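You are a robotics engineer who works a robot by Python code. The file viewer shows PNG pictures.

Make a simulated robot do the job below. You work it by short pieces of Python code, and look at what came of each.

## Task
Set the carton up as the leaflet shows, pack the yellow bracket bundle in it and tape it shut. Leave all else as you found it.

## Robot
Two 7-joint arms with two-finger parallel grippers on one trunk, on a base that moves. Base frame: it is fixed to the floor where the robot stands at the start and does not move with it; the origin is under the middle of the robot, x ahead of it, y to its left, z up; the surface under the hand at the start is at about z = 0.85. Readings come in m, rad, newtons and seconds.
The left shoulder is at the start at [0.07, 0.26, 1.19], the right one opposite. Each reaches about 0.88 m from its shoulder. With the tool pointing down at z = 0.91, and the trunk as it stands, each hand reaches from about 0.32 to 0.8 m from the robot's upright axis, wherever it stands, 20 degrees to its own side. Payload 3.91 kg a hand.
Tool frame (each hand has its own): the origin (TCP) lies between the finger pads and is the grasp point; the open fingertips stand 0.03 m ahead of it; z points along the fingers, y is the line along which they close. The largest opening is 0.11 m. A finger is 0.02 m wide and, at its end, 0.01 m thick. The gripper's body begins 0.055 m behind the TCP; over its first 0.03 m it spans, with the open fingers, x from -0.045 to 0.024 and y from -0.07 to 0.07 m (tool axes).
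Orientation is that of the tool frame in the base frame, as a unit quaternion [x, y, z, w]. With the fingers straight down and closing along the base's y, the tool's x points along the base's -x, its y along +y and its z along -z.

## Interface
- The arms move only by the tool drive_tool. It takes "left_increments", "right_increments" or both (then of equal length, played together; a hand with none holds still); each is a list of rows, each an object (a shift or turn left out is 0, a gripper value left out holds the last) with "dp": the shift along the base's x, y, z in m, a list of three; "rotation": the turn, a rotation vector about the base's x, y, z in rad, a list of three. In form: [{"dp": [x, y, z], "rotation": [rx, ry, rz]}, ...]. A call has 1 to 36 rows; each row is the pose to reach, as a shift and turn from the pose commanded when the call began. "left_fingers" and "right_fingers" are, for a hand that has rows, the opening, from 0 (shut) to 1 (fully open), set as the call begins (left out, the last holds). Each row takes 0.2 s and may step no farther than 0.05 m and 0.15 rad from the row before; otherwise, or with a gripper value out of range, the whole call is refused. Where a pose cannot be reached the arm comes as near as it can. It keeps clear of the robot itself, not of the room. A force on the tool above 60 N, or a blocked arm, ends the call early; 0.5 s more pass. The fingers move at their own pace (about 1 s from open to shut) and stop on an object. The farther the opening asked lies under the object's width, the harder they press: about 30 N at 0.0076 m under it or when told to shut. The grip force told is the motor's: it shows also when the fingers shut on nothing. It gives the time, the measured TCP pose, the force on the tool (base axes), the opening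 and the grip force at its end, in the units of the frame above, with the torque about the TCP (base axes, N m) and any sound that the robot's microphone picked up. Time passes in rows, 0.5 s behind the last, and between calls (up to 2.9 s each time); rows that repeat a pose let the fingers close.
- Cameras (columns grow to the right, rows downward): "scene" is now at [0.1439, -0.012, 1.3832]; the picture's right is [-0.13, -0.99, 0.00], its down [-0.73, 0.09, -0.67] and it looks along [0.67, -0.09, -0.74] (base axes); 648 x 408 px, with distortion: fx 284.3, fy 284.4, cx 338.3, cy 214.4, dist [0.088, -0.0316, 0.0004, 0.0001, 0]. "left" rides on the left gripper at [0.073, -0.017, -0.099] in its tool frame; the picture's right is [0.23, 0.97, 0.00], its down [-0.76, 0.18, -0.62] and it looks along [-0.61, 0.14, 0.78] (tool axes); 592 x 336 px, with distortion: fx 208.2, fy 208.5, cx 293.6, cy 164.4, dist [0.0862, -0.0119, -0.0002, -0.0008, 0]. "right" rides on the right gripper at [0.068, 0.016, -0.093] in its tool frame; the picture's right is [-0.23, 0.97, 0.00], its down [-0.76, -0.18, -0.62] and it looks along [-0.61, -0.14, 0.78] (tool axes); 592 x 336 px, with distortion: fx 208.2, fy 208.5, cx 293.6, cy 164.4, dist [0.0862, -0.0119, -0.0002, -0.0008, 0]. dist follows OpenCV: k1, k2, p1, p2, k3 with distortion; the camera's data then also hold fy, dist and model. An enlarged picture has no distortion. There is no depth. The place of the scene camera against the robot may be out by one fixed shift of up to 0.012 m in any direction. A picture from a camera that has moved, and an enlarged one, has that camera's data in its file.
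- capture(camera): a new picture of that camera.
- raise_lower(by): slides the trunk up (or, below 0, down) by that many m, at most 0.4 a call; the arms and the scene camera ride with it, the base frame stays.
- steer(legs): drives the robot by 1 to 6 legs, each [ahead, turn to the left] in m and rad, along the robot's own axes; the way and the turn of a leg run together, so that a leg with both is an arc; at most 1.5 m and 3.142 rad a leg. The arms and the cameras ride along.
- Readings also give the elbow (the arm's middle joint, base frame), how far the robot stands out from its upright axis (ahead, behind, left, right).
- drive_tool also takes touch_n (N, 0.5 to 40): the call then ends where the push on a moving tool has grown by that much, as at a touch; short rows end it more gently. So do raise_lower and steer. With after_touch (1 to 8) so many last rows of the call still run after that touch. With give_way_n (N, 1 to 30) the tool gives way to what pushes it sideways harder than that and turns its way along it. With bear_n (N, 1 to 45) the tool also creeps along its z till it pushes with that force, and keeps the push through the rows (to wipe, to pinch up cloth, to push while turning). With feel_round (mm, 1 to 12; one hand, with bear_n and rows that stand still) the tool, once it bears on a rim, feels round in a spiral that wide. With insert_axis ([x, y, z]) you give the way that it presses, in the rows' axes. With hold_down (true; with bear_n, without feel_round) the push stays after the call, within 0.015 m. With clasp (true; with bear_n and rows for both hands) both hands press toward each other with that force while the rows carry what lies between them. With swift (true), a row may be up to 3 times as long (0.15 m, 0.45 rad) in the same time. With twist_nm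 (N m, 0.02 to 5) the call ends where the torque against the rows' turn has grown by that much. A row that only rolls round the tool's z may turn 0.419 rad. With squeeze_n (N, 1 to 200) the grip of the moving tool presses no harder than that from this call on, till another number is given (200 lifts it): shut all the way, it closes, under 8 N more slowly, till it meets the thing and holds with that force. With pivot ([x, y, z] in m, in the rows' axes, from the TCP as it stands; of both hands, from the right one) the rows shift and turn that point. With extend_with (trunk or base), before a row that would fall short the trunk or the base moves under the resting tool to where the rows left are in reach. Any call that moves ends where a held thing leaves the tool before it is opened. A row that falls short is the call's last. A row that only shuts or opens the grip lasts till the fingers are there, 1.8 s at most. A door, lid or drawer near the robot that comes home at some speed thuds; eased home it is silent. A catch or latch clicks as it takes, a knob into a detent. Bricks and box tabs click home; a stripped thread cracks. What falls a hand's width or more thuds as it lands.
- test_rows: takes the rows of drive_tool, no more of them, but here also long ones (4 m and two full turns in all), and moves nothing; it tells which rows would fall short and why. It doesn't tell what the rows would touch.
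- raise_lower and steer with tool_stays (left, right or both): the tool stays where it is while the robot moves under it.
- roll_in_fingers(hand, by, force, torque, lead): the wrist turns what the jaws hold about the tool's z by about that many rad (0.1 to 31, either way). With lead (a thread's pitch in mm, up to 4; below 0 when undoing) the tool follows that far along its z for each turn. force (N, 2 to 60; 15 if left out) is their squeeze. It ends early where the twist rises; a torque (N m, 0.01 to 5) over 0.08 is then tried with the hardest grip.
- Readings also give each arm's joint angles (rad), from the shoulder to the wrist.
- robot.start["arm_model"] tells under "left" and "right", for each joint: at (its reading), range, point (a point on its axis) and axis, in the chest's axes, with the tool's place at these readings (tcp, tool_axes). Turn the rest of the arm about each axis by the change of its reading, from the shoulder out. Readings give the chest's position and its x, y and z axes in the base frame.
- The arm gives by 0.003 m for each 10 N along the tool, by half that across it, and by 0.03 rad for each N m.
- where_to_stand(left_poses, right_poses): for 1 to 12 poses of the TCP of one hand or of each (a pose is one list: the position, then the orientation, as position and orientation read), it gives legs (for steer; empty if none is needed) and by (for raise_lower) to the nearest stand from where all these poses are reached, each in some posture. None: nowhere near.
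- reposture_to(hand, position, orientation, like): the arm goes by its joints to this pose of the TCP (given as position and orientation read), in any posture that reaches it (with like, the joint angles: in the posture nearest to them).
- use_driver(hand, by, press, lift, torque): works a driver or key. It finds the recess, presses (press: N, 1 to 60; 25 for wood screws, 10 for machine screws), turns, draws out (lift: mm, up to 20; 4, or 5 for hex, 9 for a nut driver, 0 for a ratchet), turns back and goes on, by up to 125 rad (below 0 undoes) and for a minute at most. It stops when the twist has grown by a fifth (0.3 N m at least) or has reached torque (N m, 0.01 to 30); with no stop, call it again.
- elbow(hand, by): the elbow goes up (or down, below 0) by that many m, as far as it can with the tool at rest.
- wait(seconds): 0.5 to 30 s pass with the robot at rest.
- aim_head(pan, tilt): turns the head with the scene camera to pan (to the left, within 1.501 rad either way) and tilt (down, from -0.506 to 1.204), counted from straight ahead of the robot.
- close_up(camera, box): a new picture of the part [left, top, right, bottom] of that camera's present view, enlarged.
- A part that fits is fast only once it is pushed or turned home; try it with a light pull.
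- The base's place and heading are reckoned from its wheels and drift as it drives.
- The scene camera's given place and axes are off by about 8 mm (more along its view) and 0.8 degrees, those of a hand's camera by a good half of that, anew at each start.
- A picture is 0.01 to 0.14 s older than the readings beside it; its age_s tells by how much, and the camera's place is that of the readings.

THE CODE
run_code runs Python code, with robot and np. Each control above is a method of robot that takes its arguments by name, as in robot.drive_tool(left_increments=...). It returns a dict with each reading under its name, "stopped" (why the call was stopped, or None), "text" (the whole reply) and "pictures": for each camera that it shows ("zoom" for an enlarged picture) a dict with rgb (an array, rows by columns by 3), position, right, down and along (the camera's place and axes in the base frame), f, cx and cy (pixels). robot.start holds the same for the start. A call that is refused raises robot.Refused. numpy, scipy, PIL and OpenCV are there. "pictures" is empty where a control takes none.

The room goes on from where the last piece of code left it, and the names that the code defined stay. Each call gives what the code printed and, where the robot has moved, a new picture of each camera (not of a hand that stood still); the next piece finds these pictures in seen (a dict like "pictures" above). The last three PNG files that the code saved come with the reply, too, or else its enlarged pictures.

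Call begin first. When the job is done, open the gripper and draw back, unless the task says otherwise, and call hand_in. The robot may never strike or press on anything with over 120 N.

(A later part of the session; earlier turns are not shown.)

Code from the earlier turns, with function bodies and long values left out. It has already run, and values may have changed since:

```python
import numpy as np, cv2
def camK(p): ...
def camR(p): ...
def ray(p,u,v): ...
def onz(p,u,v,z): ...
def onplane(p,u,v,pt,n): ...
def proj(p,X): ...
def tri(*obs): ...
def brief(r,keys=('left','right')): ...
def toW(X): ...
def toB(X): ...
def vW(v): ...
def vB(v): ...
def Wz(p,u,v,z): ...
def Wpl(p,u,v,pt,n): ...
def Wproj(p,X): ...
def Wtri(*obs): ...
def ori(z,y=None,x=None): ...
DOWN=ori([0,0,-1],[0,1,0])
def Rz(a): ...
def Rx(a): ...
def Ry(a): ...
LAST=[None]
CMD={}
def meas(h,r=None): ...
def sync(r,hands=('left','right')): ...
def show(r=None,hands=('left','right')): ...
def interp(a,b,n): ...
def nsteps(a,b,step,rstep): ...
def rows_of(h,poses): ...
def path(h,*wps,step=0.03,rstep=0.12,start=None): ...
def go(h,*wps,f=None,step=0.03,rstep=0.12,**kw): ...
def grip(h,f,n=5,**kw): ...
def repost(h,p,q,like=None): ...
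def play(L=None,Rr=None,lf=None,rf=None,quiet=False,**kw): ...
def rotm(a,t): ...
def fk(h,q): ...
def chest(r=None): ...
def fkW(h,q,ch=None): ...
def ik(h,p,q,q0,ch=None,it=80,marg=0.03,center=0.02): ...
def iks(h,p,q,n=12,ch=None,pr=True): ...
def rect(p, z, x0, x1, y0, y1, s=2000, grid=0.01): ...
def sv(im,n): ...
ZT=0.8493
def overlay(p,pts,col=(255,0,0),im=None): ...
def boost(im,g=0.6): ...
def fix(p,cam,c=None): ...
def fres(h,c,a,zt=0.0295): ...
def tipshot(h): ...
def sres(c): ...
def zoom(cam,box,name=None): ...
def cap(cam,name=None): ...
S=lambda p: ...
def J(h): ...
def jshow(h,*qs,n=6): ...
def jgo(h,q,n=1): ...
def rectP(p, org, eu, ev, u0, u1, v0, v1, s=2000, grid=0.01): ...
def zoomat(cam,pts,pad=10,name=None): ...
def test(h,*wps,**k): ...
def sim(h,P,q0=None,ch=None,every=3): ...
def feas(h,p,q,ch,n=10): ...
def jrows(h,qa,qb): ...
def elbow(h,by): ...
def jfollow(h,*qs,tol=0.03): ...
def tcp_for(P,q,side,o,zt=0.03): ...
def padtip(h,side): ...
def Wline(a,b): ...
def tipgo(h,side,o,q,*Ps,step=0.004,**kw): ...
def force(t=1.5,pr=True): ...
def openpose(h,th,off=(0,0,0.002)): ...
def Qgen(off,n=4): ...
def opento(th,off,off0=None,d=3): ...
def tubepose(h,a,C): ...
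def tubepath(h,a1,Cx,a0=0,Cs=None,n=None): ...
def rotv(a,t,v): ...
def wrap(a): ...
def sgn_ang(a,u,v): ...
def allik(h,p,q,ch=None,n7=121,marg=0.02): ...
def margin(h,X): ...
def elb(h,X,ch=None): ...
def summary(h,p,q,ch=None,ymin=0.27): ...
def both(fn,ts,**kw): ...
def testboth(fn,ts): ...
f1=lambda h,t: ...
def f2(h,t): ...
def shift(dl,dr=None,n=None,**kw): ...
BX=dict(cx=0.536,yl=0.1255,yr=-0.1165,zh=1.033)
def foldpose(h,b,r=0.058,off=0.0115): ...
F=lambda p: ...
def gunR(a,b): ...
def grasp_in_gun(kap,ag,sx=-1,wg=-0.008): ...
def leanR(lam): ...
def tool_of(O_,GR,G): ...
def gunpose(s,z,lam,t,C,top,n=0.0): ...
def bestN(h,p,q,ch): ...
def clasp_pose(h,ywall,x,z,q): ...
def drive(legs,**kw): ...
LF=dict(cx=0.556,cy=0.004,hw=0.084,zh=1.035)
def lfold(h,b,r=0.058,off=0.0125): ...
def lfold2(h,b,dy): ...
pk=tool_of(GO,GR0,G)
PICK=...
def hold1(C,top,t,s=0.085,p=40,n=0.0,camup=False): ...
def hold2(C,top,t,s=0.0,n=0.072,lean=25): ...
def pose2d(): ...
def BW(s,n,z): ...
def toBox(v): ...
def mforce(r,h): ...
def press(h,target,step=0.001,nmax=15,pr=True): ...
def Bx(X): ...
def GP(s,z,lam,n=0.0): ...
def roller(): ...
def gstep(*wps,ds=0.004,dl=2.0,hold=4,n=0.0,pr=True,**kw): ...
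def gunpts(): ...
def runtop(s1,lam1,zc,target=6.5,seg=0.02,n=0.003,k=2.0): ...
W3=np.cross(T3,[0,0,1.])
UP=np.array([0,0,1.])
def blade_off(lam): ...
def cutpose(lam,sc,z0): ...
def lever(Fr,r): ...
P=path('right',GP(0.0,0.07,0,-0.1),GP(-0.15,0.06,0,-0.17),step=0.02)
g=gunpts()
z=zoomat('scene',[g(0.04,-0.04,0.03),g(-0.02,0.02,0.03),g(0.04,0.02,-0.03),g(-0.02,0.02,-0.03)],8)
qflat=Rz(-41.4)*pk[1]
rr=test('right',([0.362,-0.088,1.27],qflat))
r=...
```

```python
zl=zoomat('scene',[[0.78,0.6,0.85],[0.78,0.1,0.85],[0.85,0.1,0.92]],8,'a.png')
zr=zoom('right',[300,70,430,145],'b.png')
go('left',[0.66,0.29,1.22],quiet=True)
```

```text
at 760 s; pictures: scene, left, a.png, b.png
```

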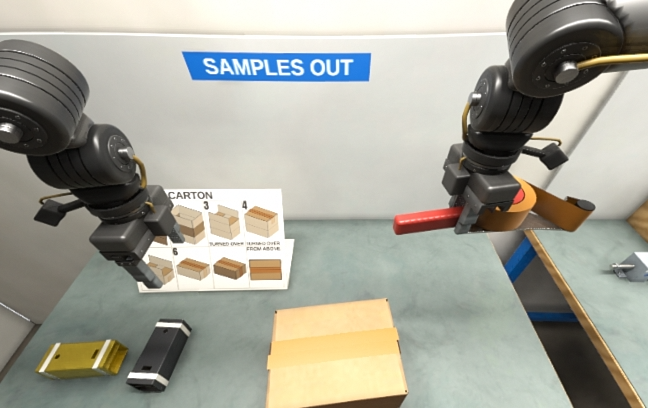

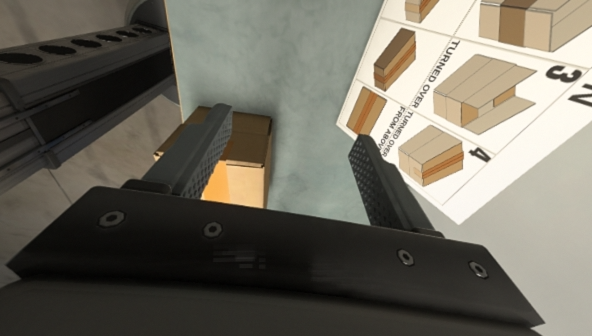

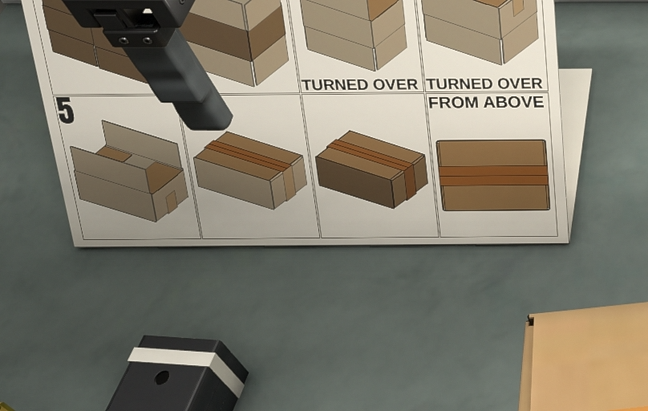

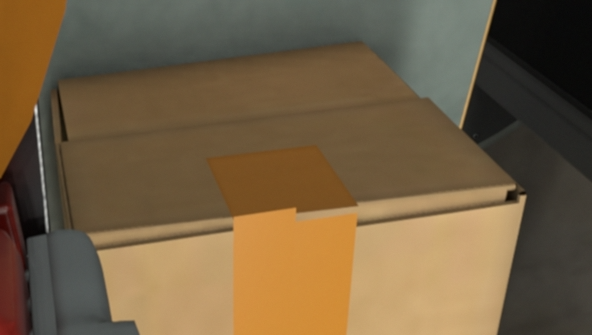

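```python
print('leaf',Wz(zl,76,248,ZT),Wz(zl,569,243,ZT))
print('tab',Wpl(zr,208,159,[0.57,-0.122,0],[0,1,0]),Wpl(zr,320,147,[0.57,-0.122,0],[0,1,0]),Wpl(zr,358,206,[0.57,-0.122,0],[0,1,0]))
r=robot.raise_lower(by=-0.14);force(1,False);sync(LAST[0])
def lay_gun(dxy=(0,0)):
    tgt=PICK[0]+np.array([dxy[0],dxy[1],0])
    r=go('right',([0.78,-0.19,1.10],pk[1]),tgt+[0,0,0.10],tgt+[0,0,0.012],step=0.02)
    if r['bad']: return
    for k in range(14):
        o=force(0.8,False);print('  ',np.round(meas('right')[0],4),np.round(o['right'][0],1),np.round(o['right'][1],2))
        if o['right'][0][2]>-1.0: break
        go('right',CMD['right'][0]+[0,0,-0.0015],quiet=True)
    grip('right',0.35,5,quiet=True)
    go('right',CMD['right'][0]+[0,0,0.05],step=0.008,quiet=True)
    go('right',CMD['right'][0]+[0,0,0.06],[0.76,-0.2,1.1],[0.68,-0.25,1.12],step=0.025)
lay_gun()
ps=zoomat('scene',[[0.76,0.09,0.85],[0.9,-0.25,0.92]],5,'b.png')
```

```text
leaf [0.7924 0.5654 0.8493] [0.7988 0.1451 0.8493]
tab [ 0.607  -0.122   0.9767] [ 0.5556 -0.122   0.9684] [ 0.5568 -0.122   1.0274]
t=767.9 stopped=None
right: p=[ 0.7956 -0.0381  0.8979] z=[-0. -0. -1.] y=[-0.98 -0.17  0.  ] F=[ 0.1  0.6 -3.7] T=[ 0.24  0.1  -0.01] open=0.0216 gf=29.6
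    j=[1.581, -0.096, -2.155, 1.134, -1.035, 0.244, 1.115] el=[ 0.665 -0.205  1.271]
   [ 0.7948 -0.038   0.8984] [-0.2 -0.1 -4.2] [0.23 0.15 0.02]
   [ 0.7958 -0.0387  0.8966] [ 0.2 -0.2 -4.2] [0.26 0.11 0.01]
   [ 0.7945 -0.0384  0.8954] [ 0.1  0.  -4.3] [0.28 0.11 0.01]
   [ 0.7946 -0.0381  0.8957] [ 0.1  0.2 -3.8] [0.26 0.16 0.  ]
   [ 0.7948 -0.0401  0.8918] [ 0.1  0.4 -4.3] [ 0.22  0.1  -0.01]
   [ 0.7947 -0.0385  0.89  ] [ 0.2  0.2 -4.3] [0.25 0.12 0.01]
   [ 0.7945 -0.0382  0.8894] [ 0.1  0.1 -4. ] [ 0.23  0.17 -0.01]
   [ 0.7948 -0.0397  0.8882] [-0.1 -0.  -4.1] [0.24 0.16 0.01]
   [ 0.7964 -0.0398  0.8881] [ 0.3 -0.  -1.1] [ 0.25  0.06 -0.02]
   [ 0.7962 -0.0397  0.8881] [ 1.5 -0.7  2.8] [0.21 0.11 0.01]
t=789.1 stopped=None
right: p=[ 0.6805 -0.2511  1.1197] z=[ 0. -0. -1.] y=[-0.98 -0.17 -0.  ] F=[1.4 0.2 0. ] T=[ 0.05 -0.02 -0.03] open=0.0389 gf=0.1
    j=[2.133, 0.599, -2.033, 2.11, -1.227, 0.326, 1.281] el=[ 0.573 -0.46   1.448]
at 789 s; pictures: scene, right, left, b.png
```

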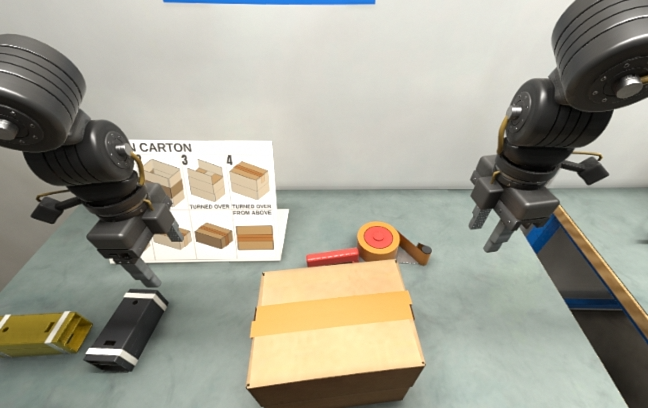

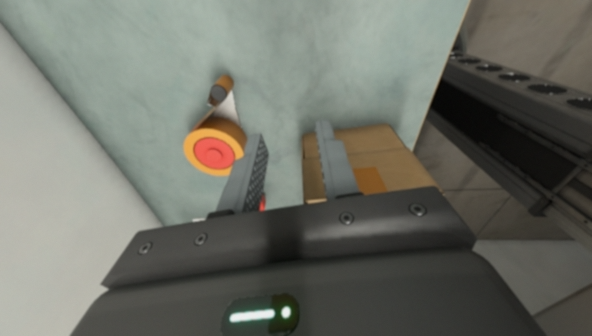

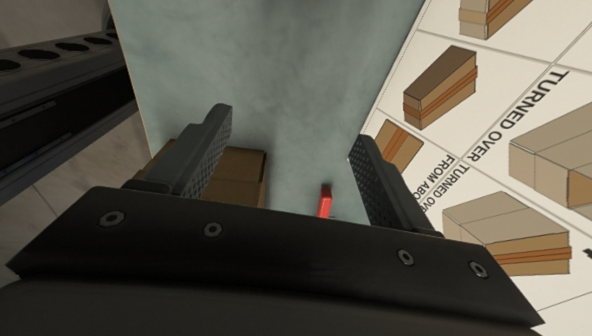

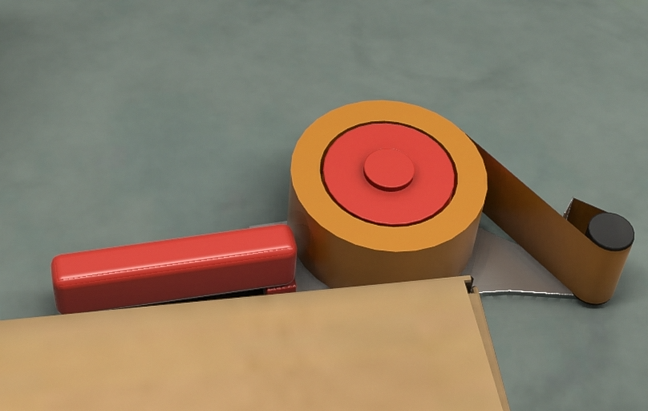

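```python
r=robot.raise_lower(by=0.07);force(0.5,False);sync(LAST[0])
drive([[-0.19,0]])
def conepose(h,A,yaw,u,half,cone=35,camup=True):
    s=1 if h=='left' else -1;c=np.radians(cone);ur=np.radians(u)
    U=np.array([-np.cos(ur),0,np.sin(ur)]);Y=np.array([0,s,0.])
    z=-Y*np.cos(c)-U*np.sin(c);x=(U*np.cos(c)-Y*np.sin(c))*(1 if camup else -1);q=ori(z,x=x)
    corner=q.apply([0.01 if camup else -0.01,0,0.03]);Q=Rz(yaw)
    return (np.array(A)+Q.apply(Y*half-corner),Q*q)
c,C=chest()
for dz in (0,-0.06,0.06):
  for camup in (True,False):
    for cone in (35,45):
        ch=(c+[0,0,dz],C);out=[]
        for u,z in ((10,0.975),(55,1.03),(100,0.935),(10,0.935),(55,0.99),(100,0.912)):
            out.append([bestN(h,*conepose(h,[0.565,0.0,z],3,u,0.1235,cone,camup),ch) for h in ('left','right')])
        print(dz,camup,cone,[ (round(float(min(a[0],b[0])),2),None if a[1] is None else round(float(a[1]),2)) for a,b in out])
zb=zoomat('scene',[[0.45,0.16,0.85],[0.68,-0.15,1.05],[0.45,-0.15,0.85]],10,'a.png')
```

```text
chest [ 0.0302 -0.0077  1.3523] heading -0.32
0 True 35 [(0.78, -0.33), (0.32, -0.08), (0.72, -0.12), (0.83, -0.34), (0.32, -0.08), (0.71, -0.15)]
0 True 45 [(0.67, -0.36), (0.42, -0.06), (0.72, -0.11), (0.79, -0.34), (0.32, -0.1), (0.7, -0.11)]
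0 False 35 [(0.78, -0.34), (0.59, -0.18), (0.79, -0.13), (0.9, -0.33), (0.68, -0.2), (0.73, -0.16)]
0 False 45 [(0.68, -0.36), (0.49, -0.19), (0.7, -0.1), (0.81, -0.24), (0.57, -0.26), (0.73, -0.12)]
-0.06 True 35 [(0.61, -0.34), (0.42, -0.06), (0.78, -0.11), (0.72, -0.34), (0.37, -0.03), (0.72, -0.11)]
-0.06 True 45 [(0.51, -0.37), (0.38, -0.08), (0.71, -0.07), (0.62, -0.36), (0.42, -0.09), (0.71, -0.07)]
-0.06 False 35 [(0.6, -0.32), (0.5, -0.21), (0.78, -0.1), (0.71, -0.32), (0.57, -0.21), (0.81, -0.1)]
-0.06 False 45 [(0.51, -0.37), (0.39, -0.16), (0.71, -0.06), (0.61, -0.2), (0.45, -0.15), (0.69, -0.09)]
0.06 True 35 [(0.9, -0.33), (0.32, -0.09), (0.62, -0.16), (0.82, -0.33), (0.31, -0.11), (0.53, -0.17)]
0.06 True 45 [(0.85, -0.34), (0.32, -0.09), (0.62, -0.14), (0.88, -0.34), (0.32, -0.1), (0.59, -0.15)]
0.06 False 35 [(0.96, -0.25), (0.73, -0.23), (0.6, -0.17), (0.85, -0.3), (0.84, -0.25), (0.53, -0.18)]
0.06 False 45 [(0.86, -0.27), (0.61, -0.23), (0.68, -0.15), (0.97, -0.29), (0.7, -0.24), (0.6, -0.16)]
at 795 s; pictures: scene, right, left, a.png
```

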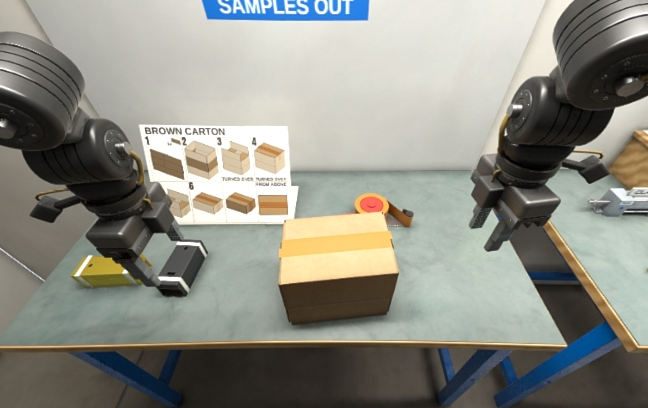

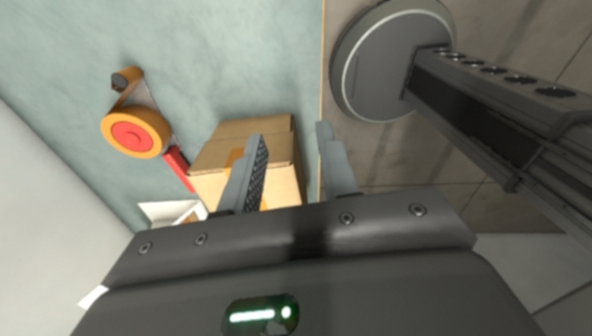

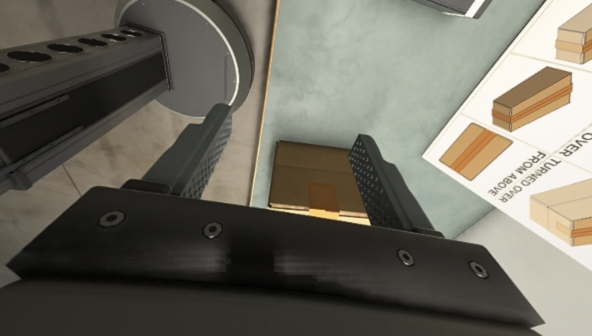

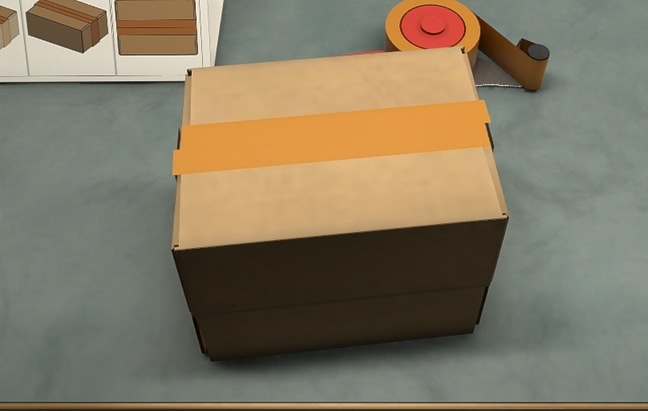

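```python
cs={n:Wz(zb,*uv,1.035) for n,uv in dict(nl=(173,248),fl=(186,70),nr=(508,217),fr=(467,49)).items()};print(cs)
Cc=np.mean(list(cs.values()),0);dl=cs['fl']-cs['nl'];dr=cs['fr']-cs['nr'];print(Cc,np.degrees(np.arctan2(dl[1],dl[0])),np.degrees(np.arctan2(dr[1],dr[0])))
FL=dict(A=np.array([Cc[0],Cc[1],0.980]),yaw=float(np.degrees(np.arctan2((dl+dr)[1],(dl+dr)[0]))),u=20,half=0.145)
CP=lambda h,A,yaw,u,half:conepose(h,A,yaw,u,half,45,False)
r=robot.raise_lower(by=0.04);force(0.5,False);sync(LAST[0])
W_={}
for h in CMD:
    W_[h]=[CP(h,FL['A']+[0,0,0.11],FL['yaw'],80,0.19),CP(h,FL['A']+[0,0,0.06],FL['yaw'],45,0.17),CP(h,FL['A'],FL['yaw'],20,0.14)]
    test(h,*W_[h])
```

```text
{'nl': array([0.4698, 0.1098, 1.035 ]), 'fl': array([0.6428, 0.1244, 1.035 ]), 'nr': array([ 0.4965, -0.1319,  1.035 ]), 'fr': array([ 0.6691, -0.1202,  1.035 ])}
[ 0.5696 -0.0045  1.035 ] 4.844909947719058 3.8546454533201873
8 rows: every row is in reach
8 rows: every row is in reach
at 797 s; pictures: scene, right, left
```

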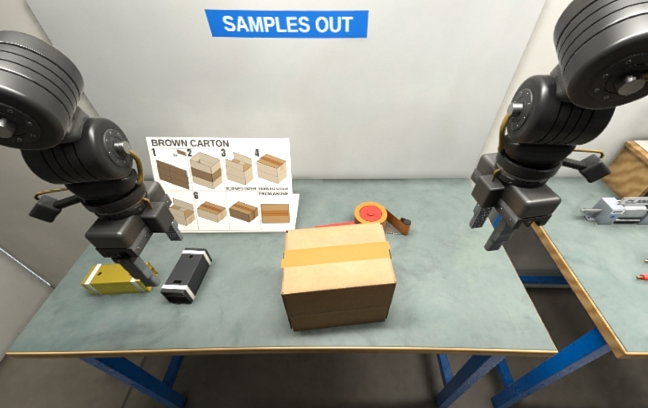

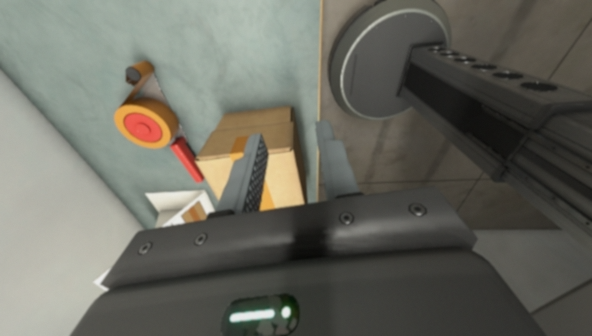

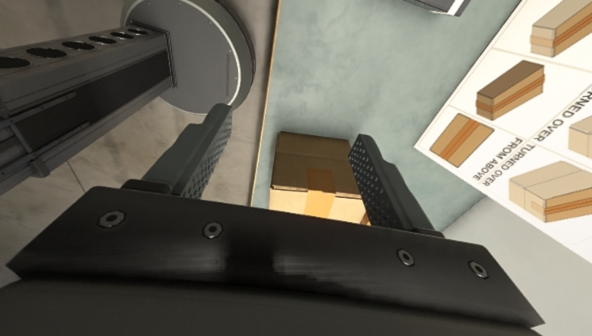

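```python
r=play(L=path('left',*W_['left'],step=0.02,rstep=0.08),Rr=path('right',*W_['right'],step=0.02,rstep=0.08),lf=0.58,rf=0.58)
def clasp_move(n=None,**new):
    old=dict(FL);FL.update(new);n=n or max(2,int(np.ceil(max(np.linalg.norm(FL['A']-old['A'])/0.008,abs(FL['u']-old['u'])/3,abs(FL['half']-old['half'])/0.003,abs(FL['yaw']-old['yaw'])/2))))
    def f(h,t): return CP(h,*[old[k]+(FL[k]-old[k])*t for k in ('A','yaw','u','half')])
    r=both(f,np.linspace(0,1,n+1)[1:],quiet=True);return r
def contact_report():
    o=force(1,False);s=''
    for h in CMD:
        p,q=meas(h);Ft=q.inv().apply(o[h][0]);Tt=q.inv().apply(o[h][1]);cpt=np.array([-0.01,0,0.03]);Tc=Tt-np.cross(cpt,Ft)
        yy=(Tc[0]*Ft[2]-Tc[2]*Ft[0])/max(Ft[0]**2+Ft[2]**2,1)
        s+=f"{h} F={np.round(o[h][0],1)} cop_y={yy:.3f} "
    print(s);return o
def squeeze(target=14):
    for k in range(16):
        o=contact_report();f=(o['left'][0][1]-o['right'][0][1])/2
        if f>target: break
        clasp_move(half=FL['half']-(0.001 if f>0.8 else 0.0015))
    print('half',FL['half'])
FL['half']=0.14
if not r['bad']:
    for h in CMD: 
        ez=toW(LAST[0][h+'_elbow'])[2]-chest()[0][2];print(h,'ez',ez,summary(h,*CMD[h]))
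    clasp_move(half=0.128);squeeze(13)
```

```text
t=802.4 stopped=None
left: p=[0.5442 0.1609 0.9857] z=[ 0.72 -0.65 -0.24] y=[0.34 0.02 0.94] F=[ 0.2 -0.2  0.5] T=[ 0.02  0.01 -0.02] open=0.0638 gf=0.0
    j=[0.922, 0.801, -2.058, 1.787, 0.749, -0.194, -0.337] el=[0.318 0.503 1.213]
right: p=[ 0.57   -0.1729  0.9841] z=[ 0.61  0.76 -0.24] y=[-0.34 -0.02 -0.94] F=[0.2 0.3 0.1] T=[ 0.01  0.01 -0.02] open=0.064 gf=0.1
    j=[0.951, 0.785, -1.962, 1.646, 0.545, 0.028, -0.251] el=[ 0.329 -0.516  1.218]
left ez -0.17989999999999995  N: ez[-0.38,-0.15] best m=0.72 ez=-0.36 j=[-0.   0.4 -0.1  1.8 -0.6 -0.2 -0.9]
right ez -0.17490000000000006  N: ez[-0.37,-0.13] best m=0.86 ez=-0.33 j=[ 0.2  0.5 -0.4  1.6 -0.6  0.  -0.8]
left F=[-0.  -0.  -0.1] cop_y=-0.000 right F=[ 0.1  0.  -0.3] cop_y=0.007 
left F=[ 0.1 -0.  -0.1] cop_y=0.003 right F=[-0.3  0.  -0. ] cop_y=-0.010 
left F=[-0.  -0.1  0.1] cop_y=-0.004 right F=[-0.  -0.4  0. ] cop_y=0.009 
left F=[-0.6  2.7  0.4] cop_y=0.021 right F=[ 0.7 -2.3  0.3] cop_y=0.017 
left F=[-0.4  2.8  0.8] cop_y=0.015 right F=[ 0.4 -2.9  0.8] cop_y=0.007 
left F=[-1.2  7.   0.8] cop_y=0.005 right F=[ 0.2 -7.2  0.8] cop_y=0.001 
left F=[-0.5  7.7  1.2] cop_y=0.008 right F=[ 1.2 -8.5  1.4] cop_y=0.005 
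left F=[-0.6  9.3  1.4] cop_y=0.001 right F=[ 1.2 -8.9  1.1] cop_y=0.005 
left F=[-0.9 11.3  2. ] cop_y=0.002 right F=[  1.3 -10.9   1. ] cop_y=0.002 
left F=[-0.9 13.   0.4] cop_y=0.008 right F=[  0.9 -12.7   0. ] cop_y=-0.001 
left F=[-1.  15.5 -0.3] cop_y=0.008 right F=[  0.9 -15.8  -0.1] cop_y=0.000 
half 0.11649999999999999
at 821 s; pictures: scene, right, left
```

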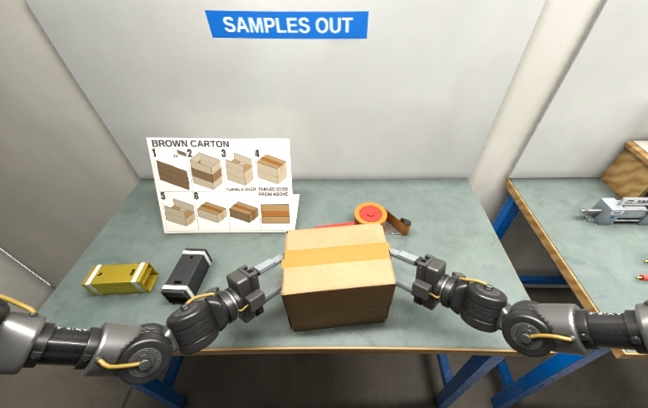

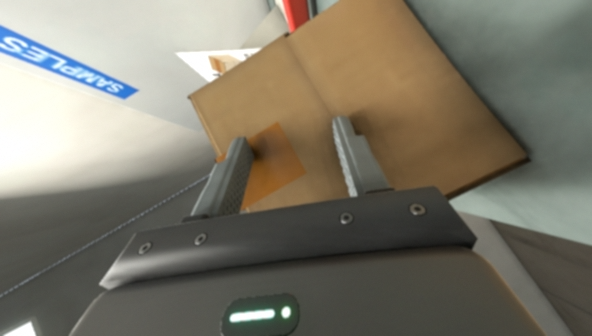

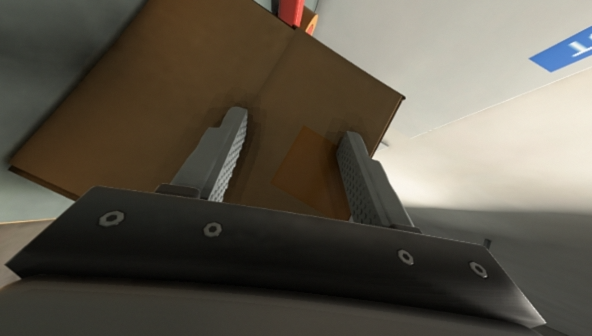

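```python
r=clasp_move(A=FL['A']+[0,0,0.05]);contact_report()
r=clasp_move(A=np.array([0.575,-0.035,1.03]),yaw=1.0);contact_report()
A0=FL['A'].copy();ok=testboth(lambda h,u:CP(h,A0,1.0,u,FL['half']),np.arange(26,111,6))
if ok:
    for u in (50,80,110):
        r=clasp_move(u=u);o=contact_report()
        if r['bad'] or o['left'][0][1]<6: break
show()
```

```text
left F=[-1.4 14.8 -0.6] cop_y=-0.033 right F=[  1.  -15.1  -0.3] cop_y=0.033 
left F=[-0.1 14.  -0.2] cop_y=-0.034 right F=[  0.1 -13.8   0.1] cop_y=0.032 
every row is in reach
left F=[-0.3 13.9 -0.2] cop_y=-0.033 right F=[  0.3 -14.   -0.3] cop_y=0.034 
left F=[-0.2 15.1 -0.4] cop_y=-0.034 right F=[  0.5 -15.7   0.5] cop_y=0.033 
left F=[ 0.5 14.5  6.1] cop_y=0.033 right F=[  0.1 -15.2   2.4] cop_y=-0.034 
t=836.0 stopped=None
left: p=[0.5793 0.1163 1.0455] z=[-0.21 -0.71 -0.67] y=[ 0.94  0.04 -0.33] F=[ 0.6 14.2  6.8] T=[ 0.21 -0.14  0.42] open=0.064 gf=0.1
    j=[1.477, 0.543, -2.002, 1.403, -0.531, 0.654, 1.258] el=[0.439 0.419 1.35 ]
right: p=[ 0.5816 -0.1843  1.0436] z=[-0.23  0.7  -0.68] y=[-0.94  0.01  0.34] F=[  0.8 -14.1   2.8] T=[-0.3  -0.07 -0.43] open=0.0639 gf=0.1
    j=[1.466, 0.578, -1.974, 1.3, -0.675, 0.771, 1.072] el=[ 0.432 -0.454  1.346]
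at 836 s; pictures: scene, right, left
```

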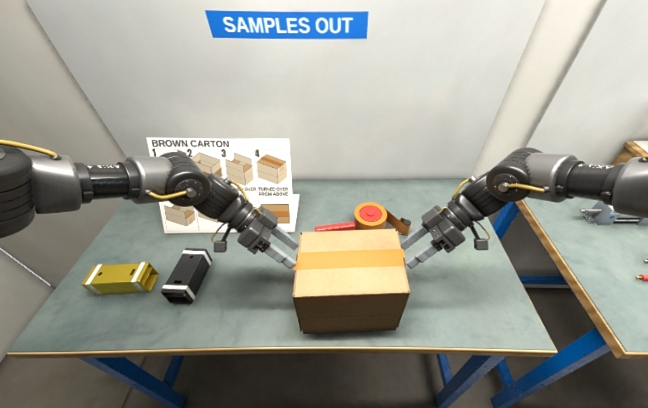

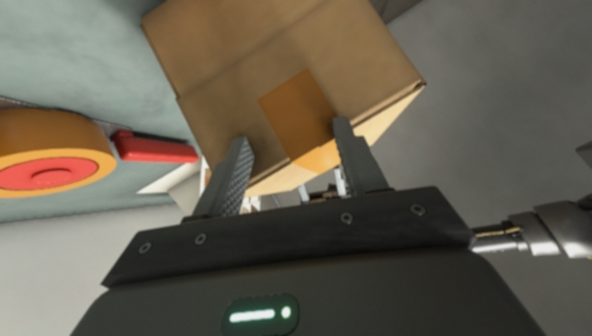

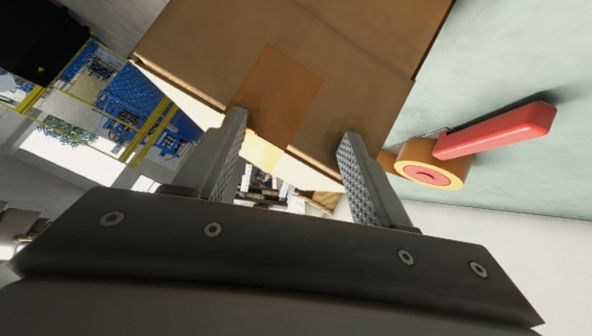

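```python
zb=zoomat('scene',[[0.45,0.16,0.85],[0.68,-0.2,1.07],[0.45,-0.2,0.85]],10,'a.png')
r=clasp_move(A=FL['A']+[0,0,0.003],half=0.125,n=8);contact_report()
r=clasp_move(half=0.16);
zb=zoomat('scene',[[0.45,0.16,0.85],[0.68,-0.2,1.07],[0.45,-0.2,0.85]],10,'b.png')
zl=zoom('left',[100,0,480,215],'c.png')
```

```text
left F=[ 0.1  0.3 -0.1] cop_y=0.008 right F=[-0.4 -0.1 -0.2] cop_y=0.002
at 842 s; pictures: scene, right, left, a.png, b.png, c.png
```

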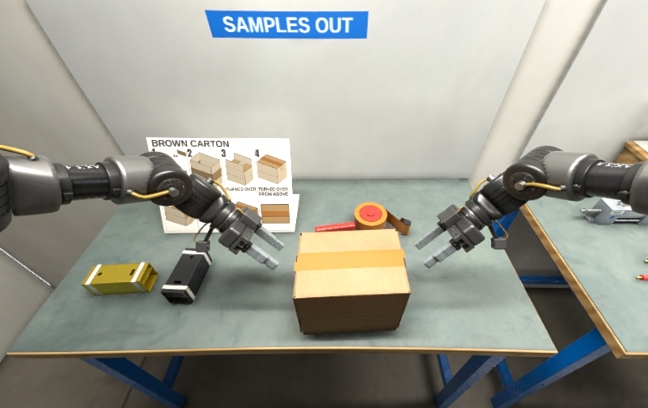

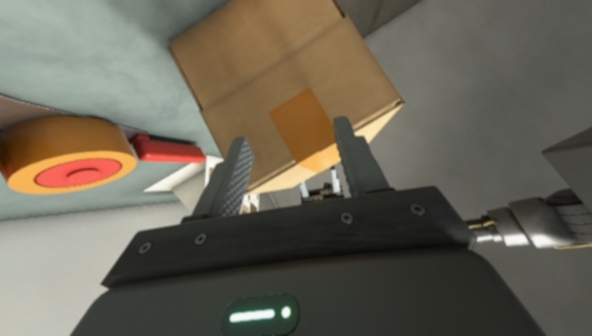

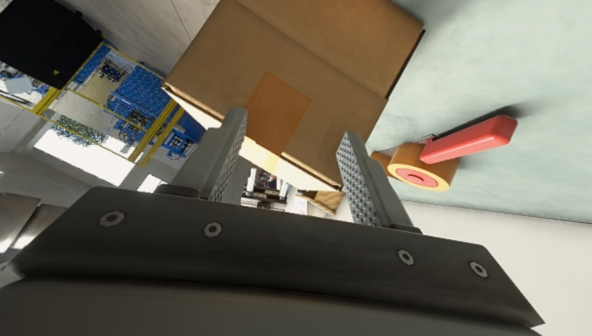

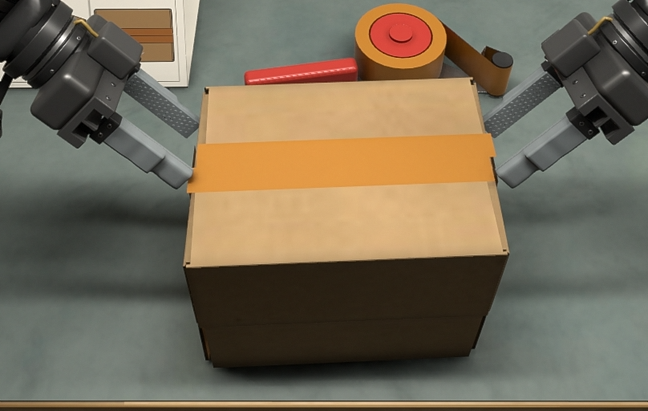

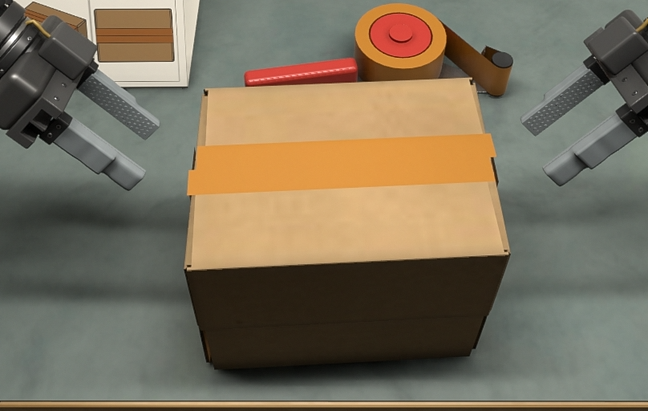

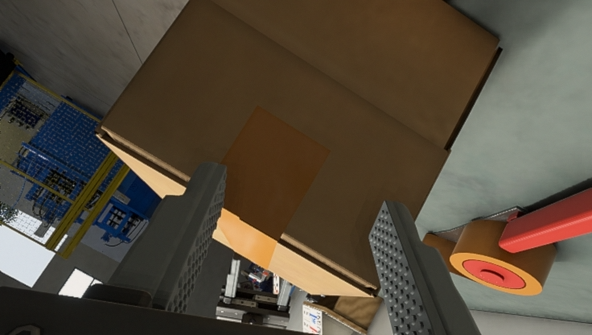

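```python
cs={n:Wz(zb,*uv,1.035) for n,uv in dict(nl=(185,268),fl=(202,90),nr=(510,253),fr=(476,80)).items()};print(cs)
Cc=np.mean(list(cs.values()),0);dl=cs['fl']-cs['nl'];dr=cs['fr']-cs['nr'];yaw=float(np.degrees(np.arctan2((dl+dr)[1],(dl+dr)[0])));print(Cc,yaw)
clasp_move(A=np.array([Cc[0],Cc[1],0.985]),yaw=yaw,u=90,half=0.14);clasp_move(half=0.127);squeeze(7)
ims=[cap('left')['rgb'][:200,100:480]]
r=clasp_move(A=FL['A']+[0,0,0.02],n=3);print(r['time'],vW(r['left_contact_force']),vW(r['right_contact_force']));ims.append(cap('left')['rgb'][:200,100:480])
for k in range(4):
    o=force(0.5);print(LAST[0]['time']);ims.append(cap('left')['rgb'][:200,100:480])
sv(boost(np.vstack([np.hstack(ims[:3]),np.hstack(ims[3:])])),'a.png')
```

```text
{'nl': array([0.4619, 0.0848, 1.035 ]), 'fl': array([0.6354, 0.0894, 1.035 ]), 'nr': array([ 0.4752, -0.1589,  1.035 ]), 'fr': array([ 0.6481, -0.1576,  1.035 ])}
[ 0.5552 -0.0356  1.035 ] 0.9940411335160373
left F=[-0.1  0.   0.1] cop_y=-0.001 right F=[ 0.1  0.1 -0.1] cop_y=-0.003 
left F=[ 0.2 -0.  -0.1] cop_y=0.002 right F=[-0.  -0.1  0.1] cop_y=-0.005 
left F=[-0.1  0.2  0. ] cop_y=-0.002 right F=[ 0.1 -0.1  0. ] cop_y=0.001 
left F=[-0.  4.  1.] cop_y=-0.010 right F=[-0.2 -3.1  0.2] cop_y=0.030 
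left F=[-0.3  6.5  1.5] cop_y=0.001 right F=[-0.3 -6.8  0.7] cop_y=0.023 
left F=[-0.1  7.3  1.5] cop_y=-0.010 right F=[-0.2 -8.7  1. ] cop_y=0.013 
half 0.1205
855.7 [ 0.3481  8.0919 -1.2   ] [ 0.3491 -7.9736 -0.1   ]
left F=[-0.05  7.92 -0.35] T=[ 0.114  0.037 -0.07 ] o=0.0641 | right F=[ 0.27 -8.11 -0.53] T=[-0.158  0.002  0.12 ] o=0.0639
856.2
left F=[-0.06  7.88 -0.45] T=[ 0.092  0.04  -0.09 ] o=0.0641 | right F=[ 0.02 -8.   -0.21] T=[-0.146 -0.005  0.09 ] o=0.0639
856.7
left F=[ 0.02  7.56 -0.22] T=[ 0.165  0.011 -0.12 ] o=0.0641 | right F=[ 0.07 -8.14 -0.53] T=[-0.13   0.011  0.09 ] o=0.0639
857.2
left F=[ 0.09  7.72 -0.31] T=[ 0.136  0.033 -0.1  ] o=0.0641 | right F=[ 0.43 -8.07 -0.87] T=[-0.139  0.008  0.14 ] o=0.0639
857.7
at 858 s; pictures: scene, right, left, a.png
```

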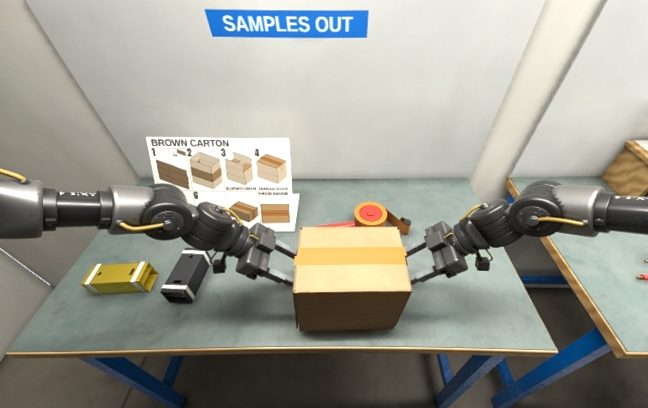

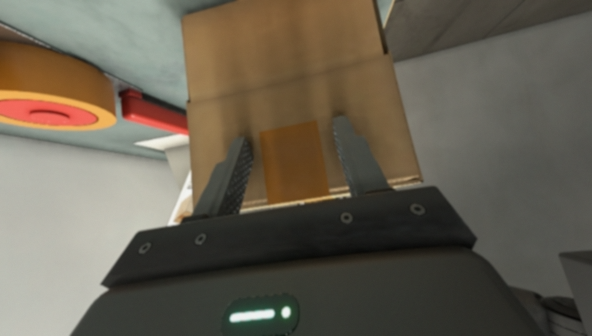

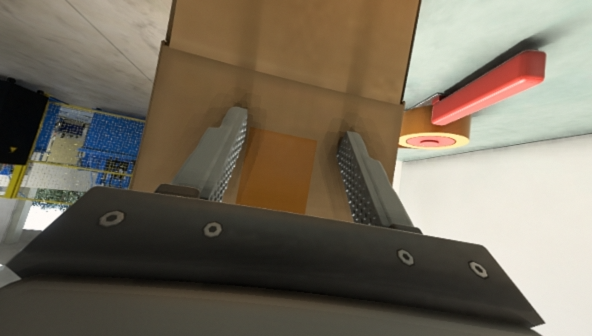

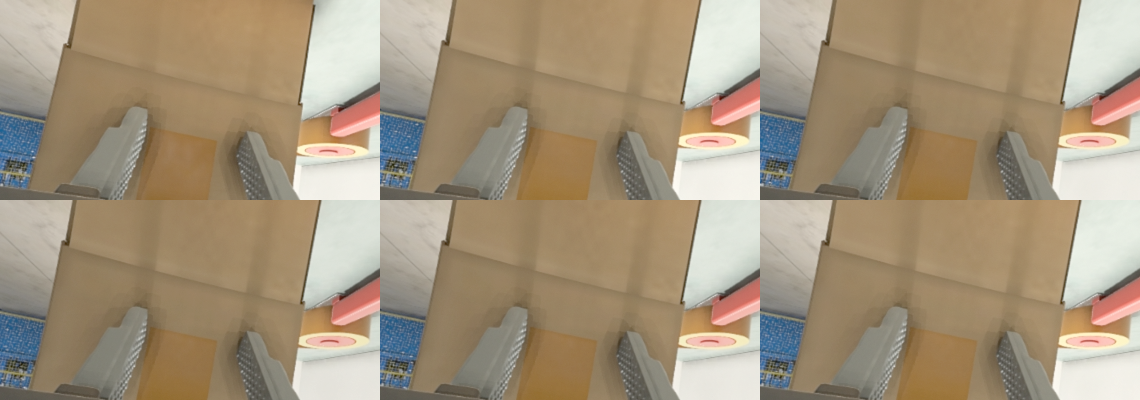

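```python
ims=[]
def snap(): ims.append(cap('left')['rgb'][:220,100:480])
r=clasp_move(A=FL['A']+[0,0,0.025]);contact_report();snap()
for u in (75,60):
    r=clasp_move(u=u);o=contact_report();snap()
sv(boost(np.hstack(ims)),'a.png')
```

```text
left F=[-0.2  8.8 -0.4] cop_y=-0.012 right F=[-0.1 -9.2 -0.5] cop_y=0.010 
left F=[-0.1  8.4 -0.6] cop_y=-0.009 right F=[ 0.1 -8.2 -0.6] cop_y=0.013 
left F=[-0.2  7.7 -0.7] cop_y=-0.012 right F=[ 0.5 -8.2 -0.6] cop_y=0.008
at 865 s; pictures: scene, right, left, a.png
```

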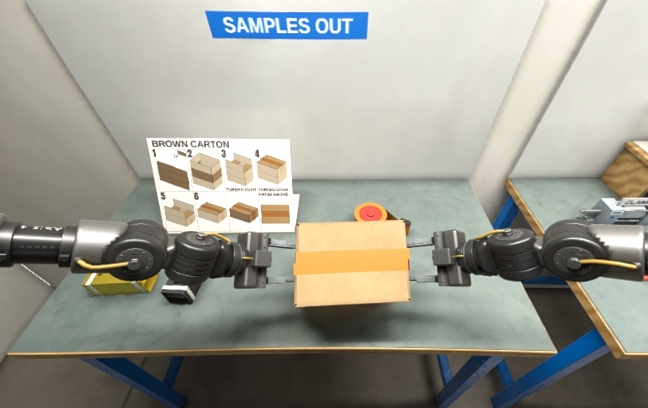

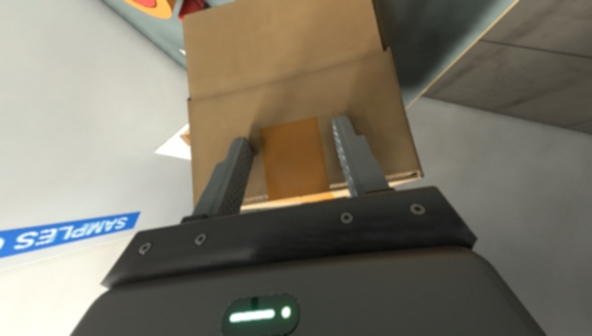

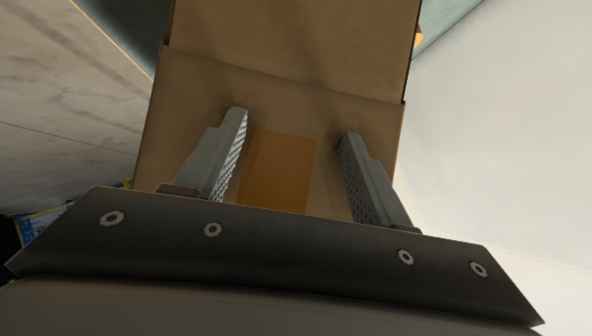

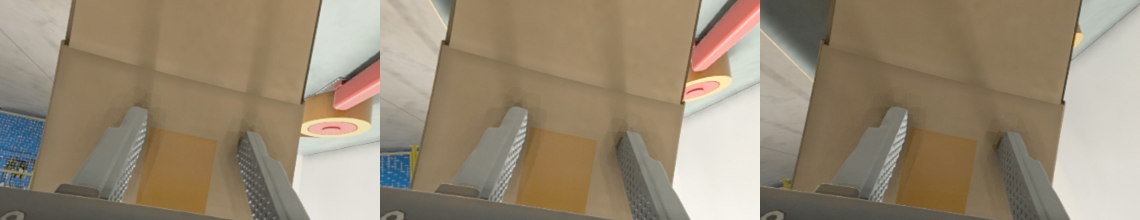

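```python
ims=[];ims2=[]
for u in (45,30,15,2):
    d=np.radians(90-u);z=ZT+0.137*np.cos(d)+0.087*np.sin(d)+0.012
    r=clasp_move(u=u,A=np.array([FL['A'][0],FL['A'][1],z]));o=contact_report();snap();ims2.append(cap('right')['rgb'][:220,100:480])
    if r['bad'] or o['left'][0][1]<4 or o['left'][0][2]+o['right'][0][2]>1: break
sv(boost(np.vstack([np.hstack(ims),np.hstack(ims2)])),'a.png');show()
```

```text
left F=[-0.2  7.3 -0.8] cop_y=-0.003 right F=[ 0.2 -7.2 -0.6] cop_y=0.001 
left F=[-0.5  6.8 -0.9] cop_y=0.000 right F=[ 0.4 -6.7 -0.5] cop_y=-0.013 
left F=[-0.3  7.7 -1.2] cop_y=-0.002 right F=[ 0.5 -7.2 -0.1] cop_y=-0.014 
left F=[-0.1  8.  -1.1] cop_y=0.004 right F=[ 0.3 -7.6  0. ] cop_y=-0.014 
t=874.2 stopped=None
left: p=[0.5387 0.1151 0.9536] z=[ 0.72 -0.69 -0.03] y=[ 0.03 -0.    1.  ] F=[-0.1  8.5 -0.8] T=[0.   0.   0.12] open=0.0644 gf=0.3
    j=[0.74, 0.607, -2.016, 1.506, 0.988, 0.009, -0.576] el=[0.313 0.445 1.143]
right: p=[ 0.544  -0.1879  0.953 ] z=[ 0.7   0.72 -0.02] y=[-0.04  0.   -1.  ] F=[ 0.6 -7.5  0.7] T=[ 0.1   0.03 -0.09] open=0.0639 gf=0.0
    j=[0.71, 0.714, -1.92, 1.466, 0.901, 0.182, -0.508] el=[ 0.289 -0.495  1.156]
at 874 s; pictures: scene, right, left, a.png
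```

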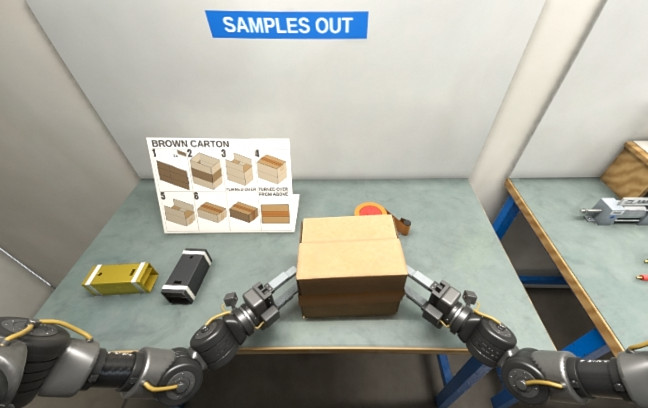

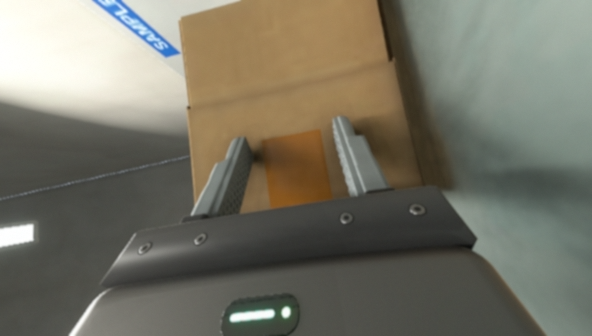

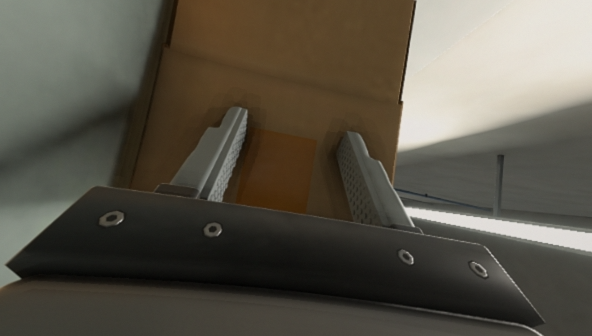

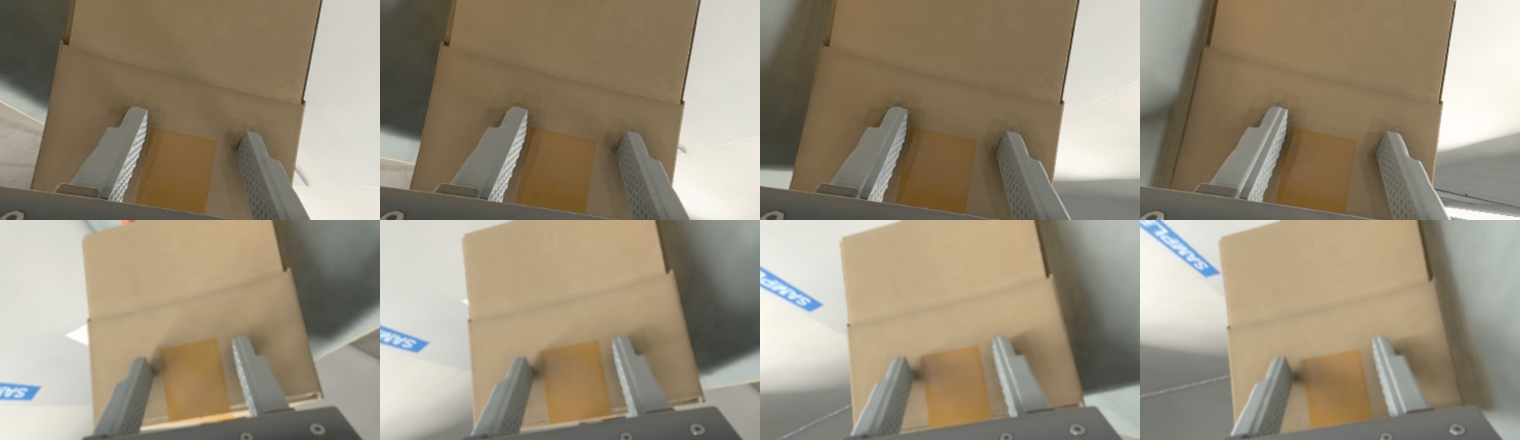

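```python
print(FL, BX, LF)
show()
cap('scene','s.png')
```

```text
{'A': array([ 0.5552, -0.0356,  0.953 ]), 'yaw': 0.9940411335160373, 'u': 2, 'half': 0.1205} {'cx': 0.536, 'yl': 0.1255, 'yr': -0.1165, 'zh': 1.033} {'cx': 0.556, 'cy': 0.004, 'hw': 0.084, 'zh': 1.035}
t=874.2 stopped=None
left: p=[0.5387 0.1151 0.9536] z=[ 0.72 -0.69 -0.03] y=[ 0.03 -0.    1.  ] F=[-0.1  8.5 -0.8] T=[0.   0.   0.12] open=0.0644 gf=0.3
    j=[0.74, 0.607, -2.016, 1.506, 0.988, 0.009, -0.576] el=[0.313 0.445 1.143]
right: p=[ 0.544  -0.1879  0.953 ] z=[ 0.7   0.72 -0.02] y=[-0.04  0.   -1.  ] F=[ 0.6 -7.5  0.7] T=[ 0.1   0.03 -0.09] open=0.0639 gf=0.0
    j=[0.71, 0.714, -1.92, 1.466, 0.901, 0.182, -0.508] el=[ 0.289 -0.495  1.156]
at 874 s; pictures: s.png
```

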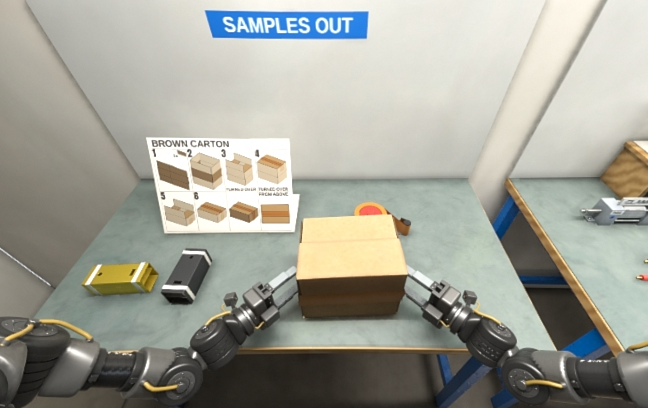

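```python
r=clasp_move(u=0)
for z in (0.945,0.941,0.938,0.936):
    clasp_move(A=np.array([0.5552,-0.0356,z]));print(z);o=contact_report()
    if o['left'][0][2]+o['right'][0][2]>1.0: break
cap('scene','s.png');cap('left','l.png')
```

```text
(p, org, eu, ev, u0, u1, v0, v1, s=2000, grid=0.01)
0.945
left F=[-0.6  7.9  1.4] cop_y=-0.012 right F=[-0.3 -7.8  0. ] cop_y=-0.006
at 877 s; pictures: scene, right, left, s.png, l.png
```

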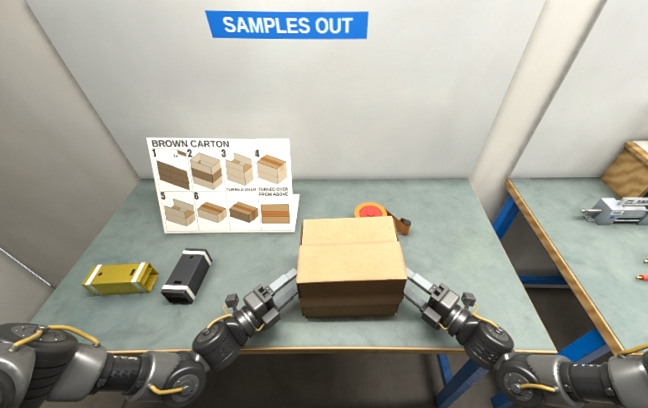

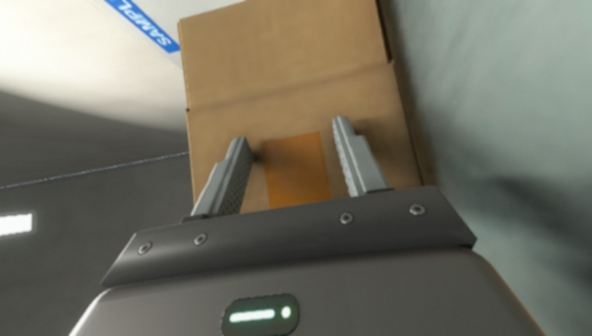

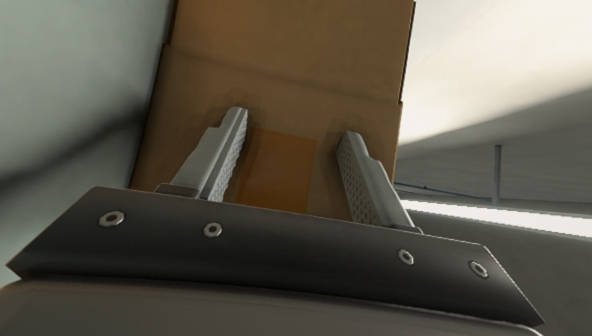

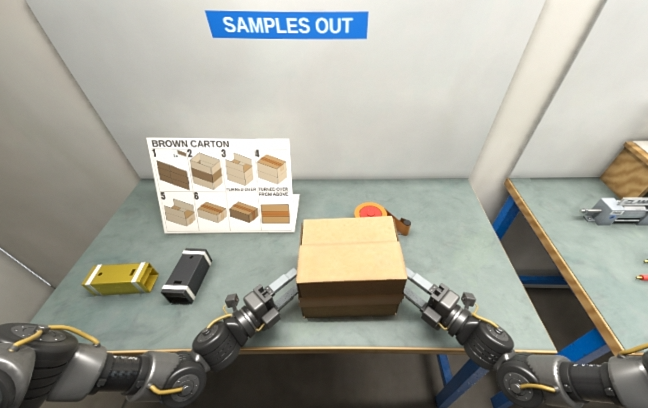

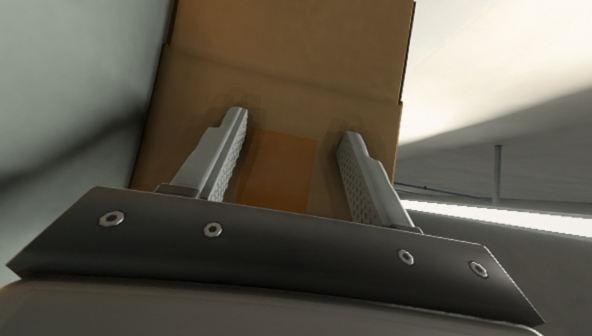

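```python
for z in (0.943,0.941,0.939):
    clasp_move(A=np.array([0.5552,-0.0356,z]));print(z);o=contact_report()
    if o['left'][0][2]+o['right'][0][2]>4.0: break
clasp_move(half=0.124);contact_report()
clasp_move(half=0.128);contact_report()
clasp_move(half=0.15);contact_report()
c=cap('scene');zoom('scene',[260,180,460,340],'s.png')
```

```text
0.943
left F=[-1.6  9.3  5.1] cop_y=-0.020 right F=[ 0.2 -8.5  0.3] cop_y=-0.009 
left F=[0.  1.1 0.6] cop_y=-0.021 right F=[-0.1 -1.4 -0.2] cop_y=-0.024 
left F=[ 0.3 -0.2  0. ] cop_y=0.010 right F=[-0.2 -0.2 -0. ] cop_y=0.000 
left F=[-0.2 -0.  -0.1] cop_y=0.008 right F=[0.  0.2 0.3] cop_y=0.004
at 885 s; pictures: scene, right, left, s.png
```

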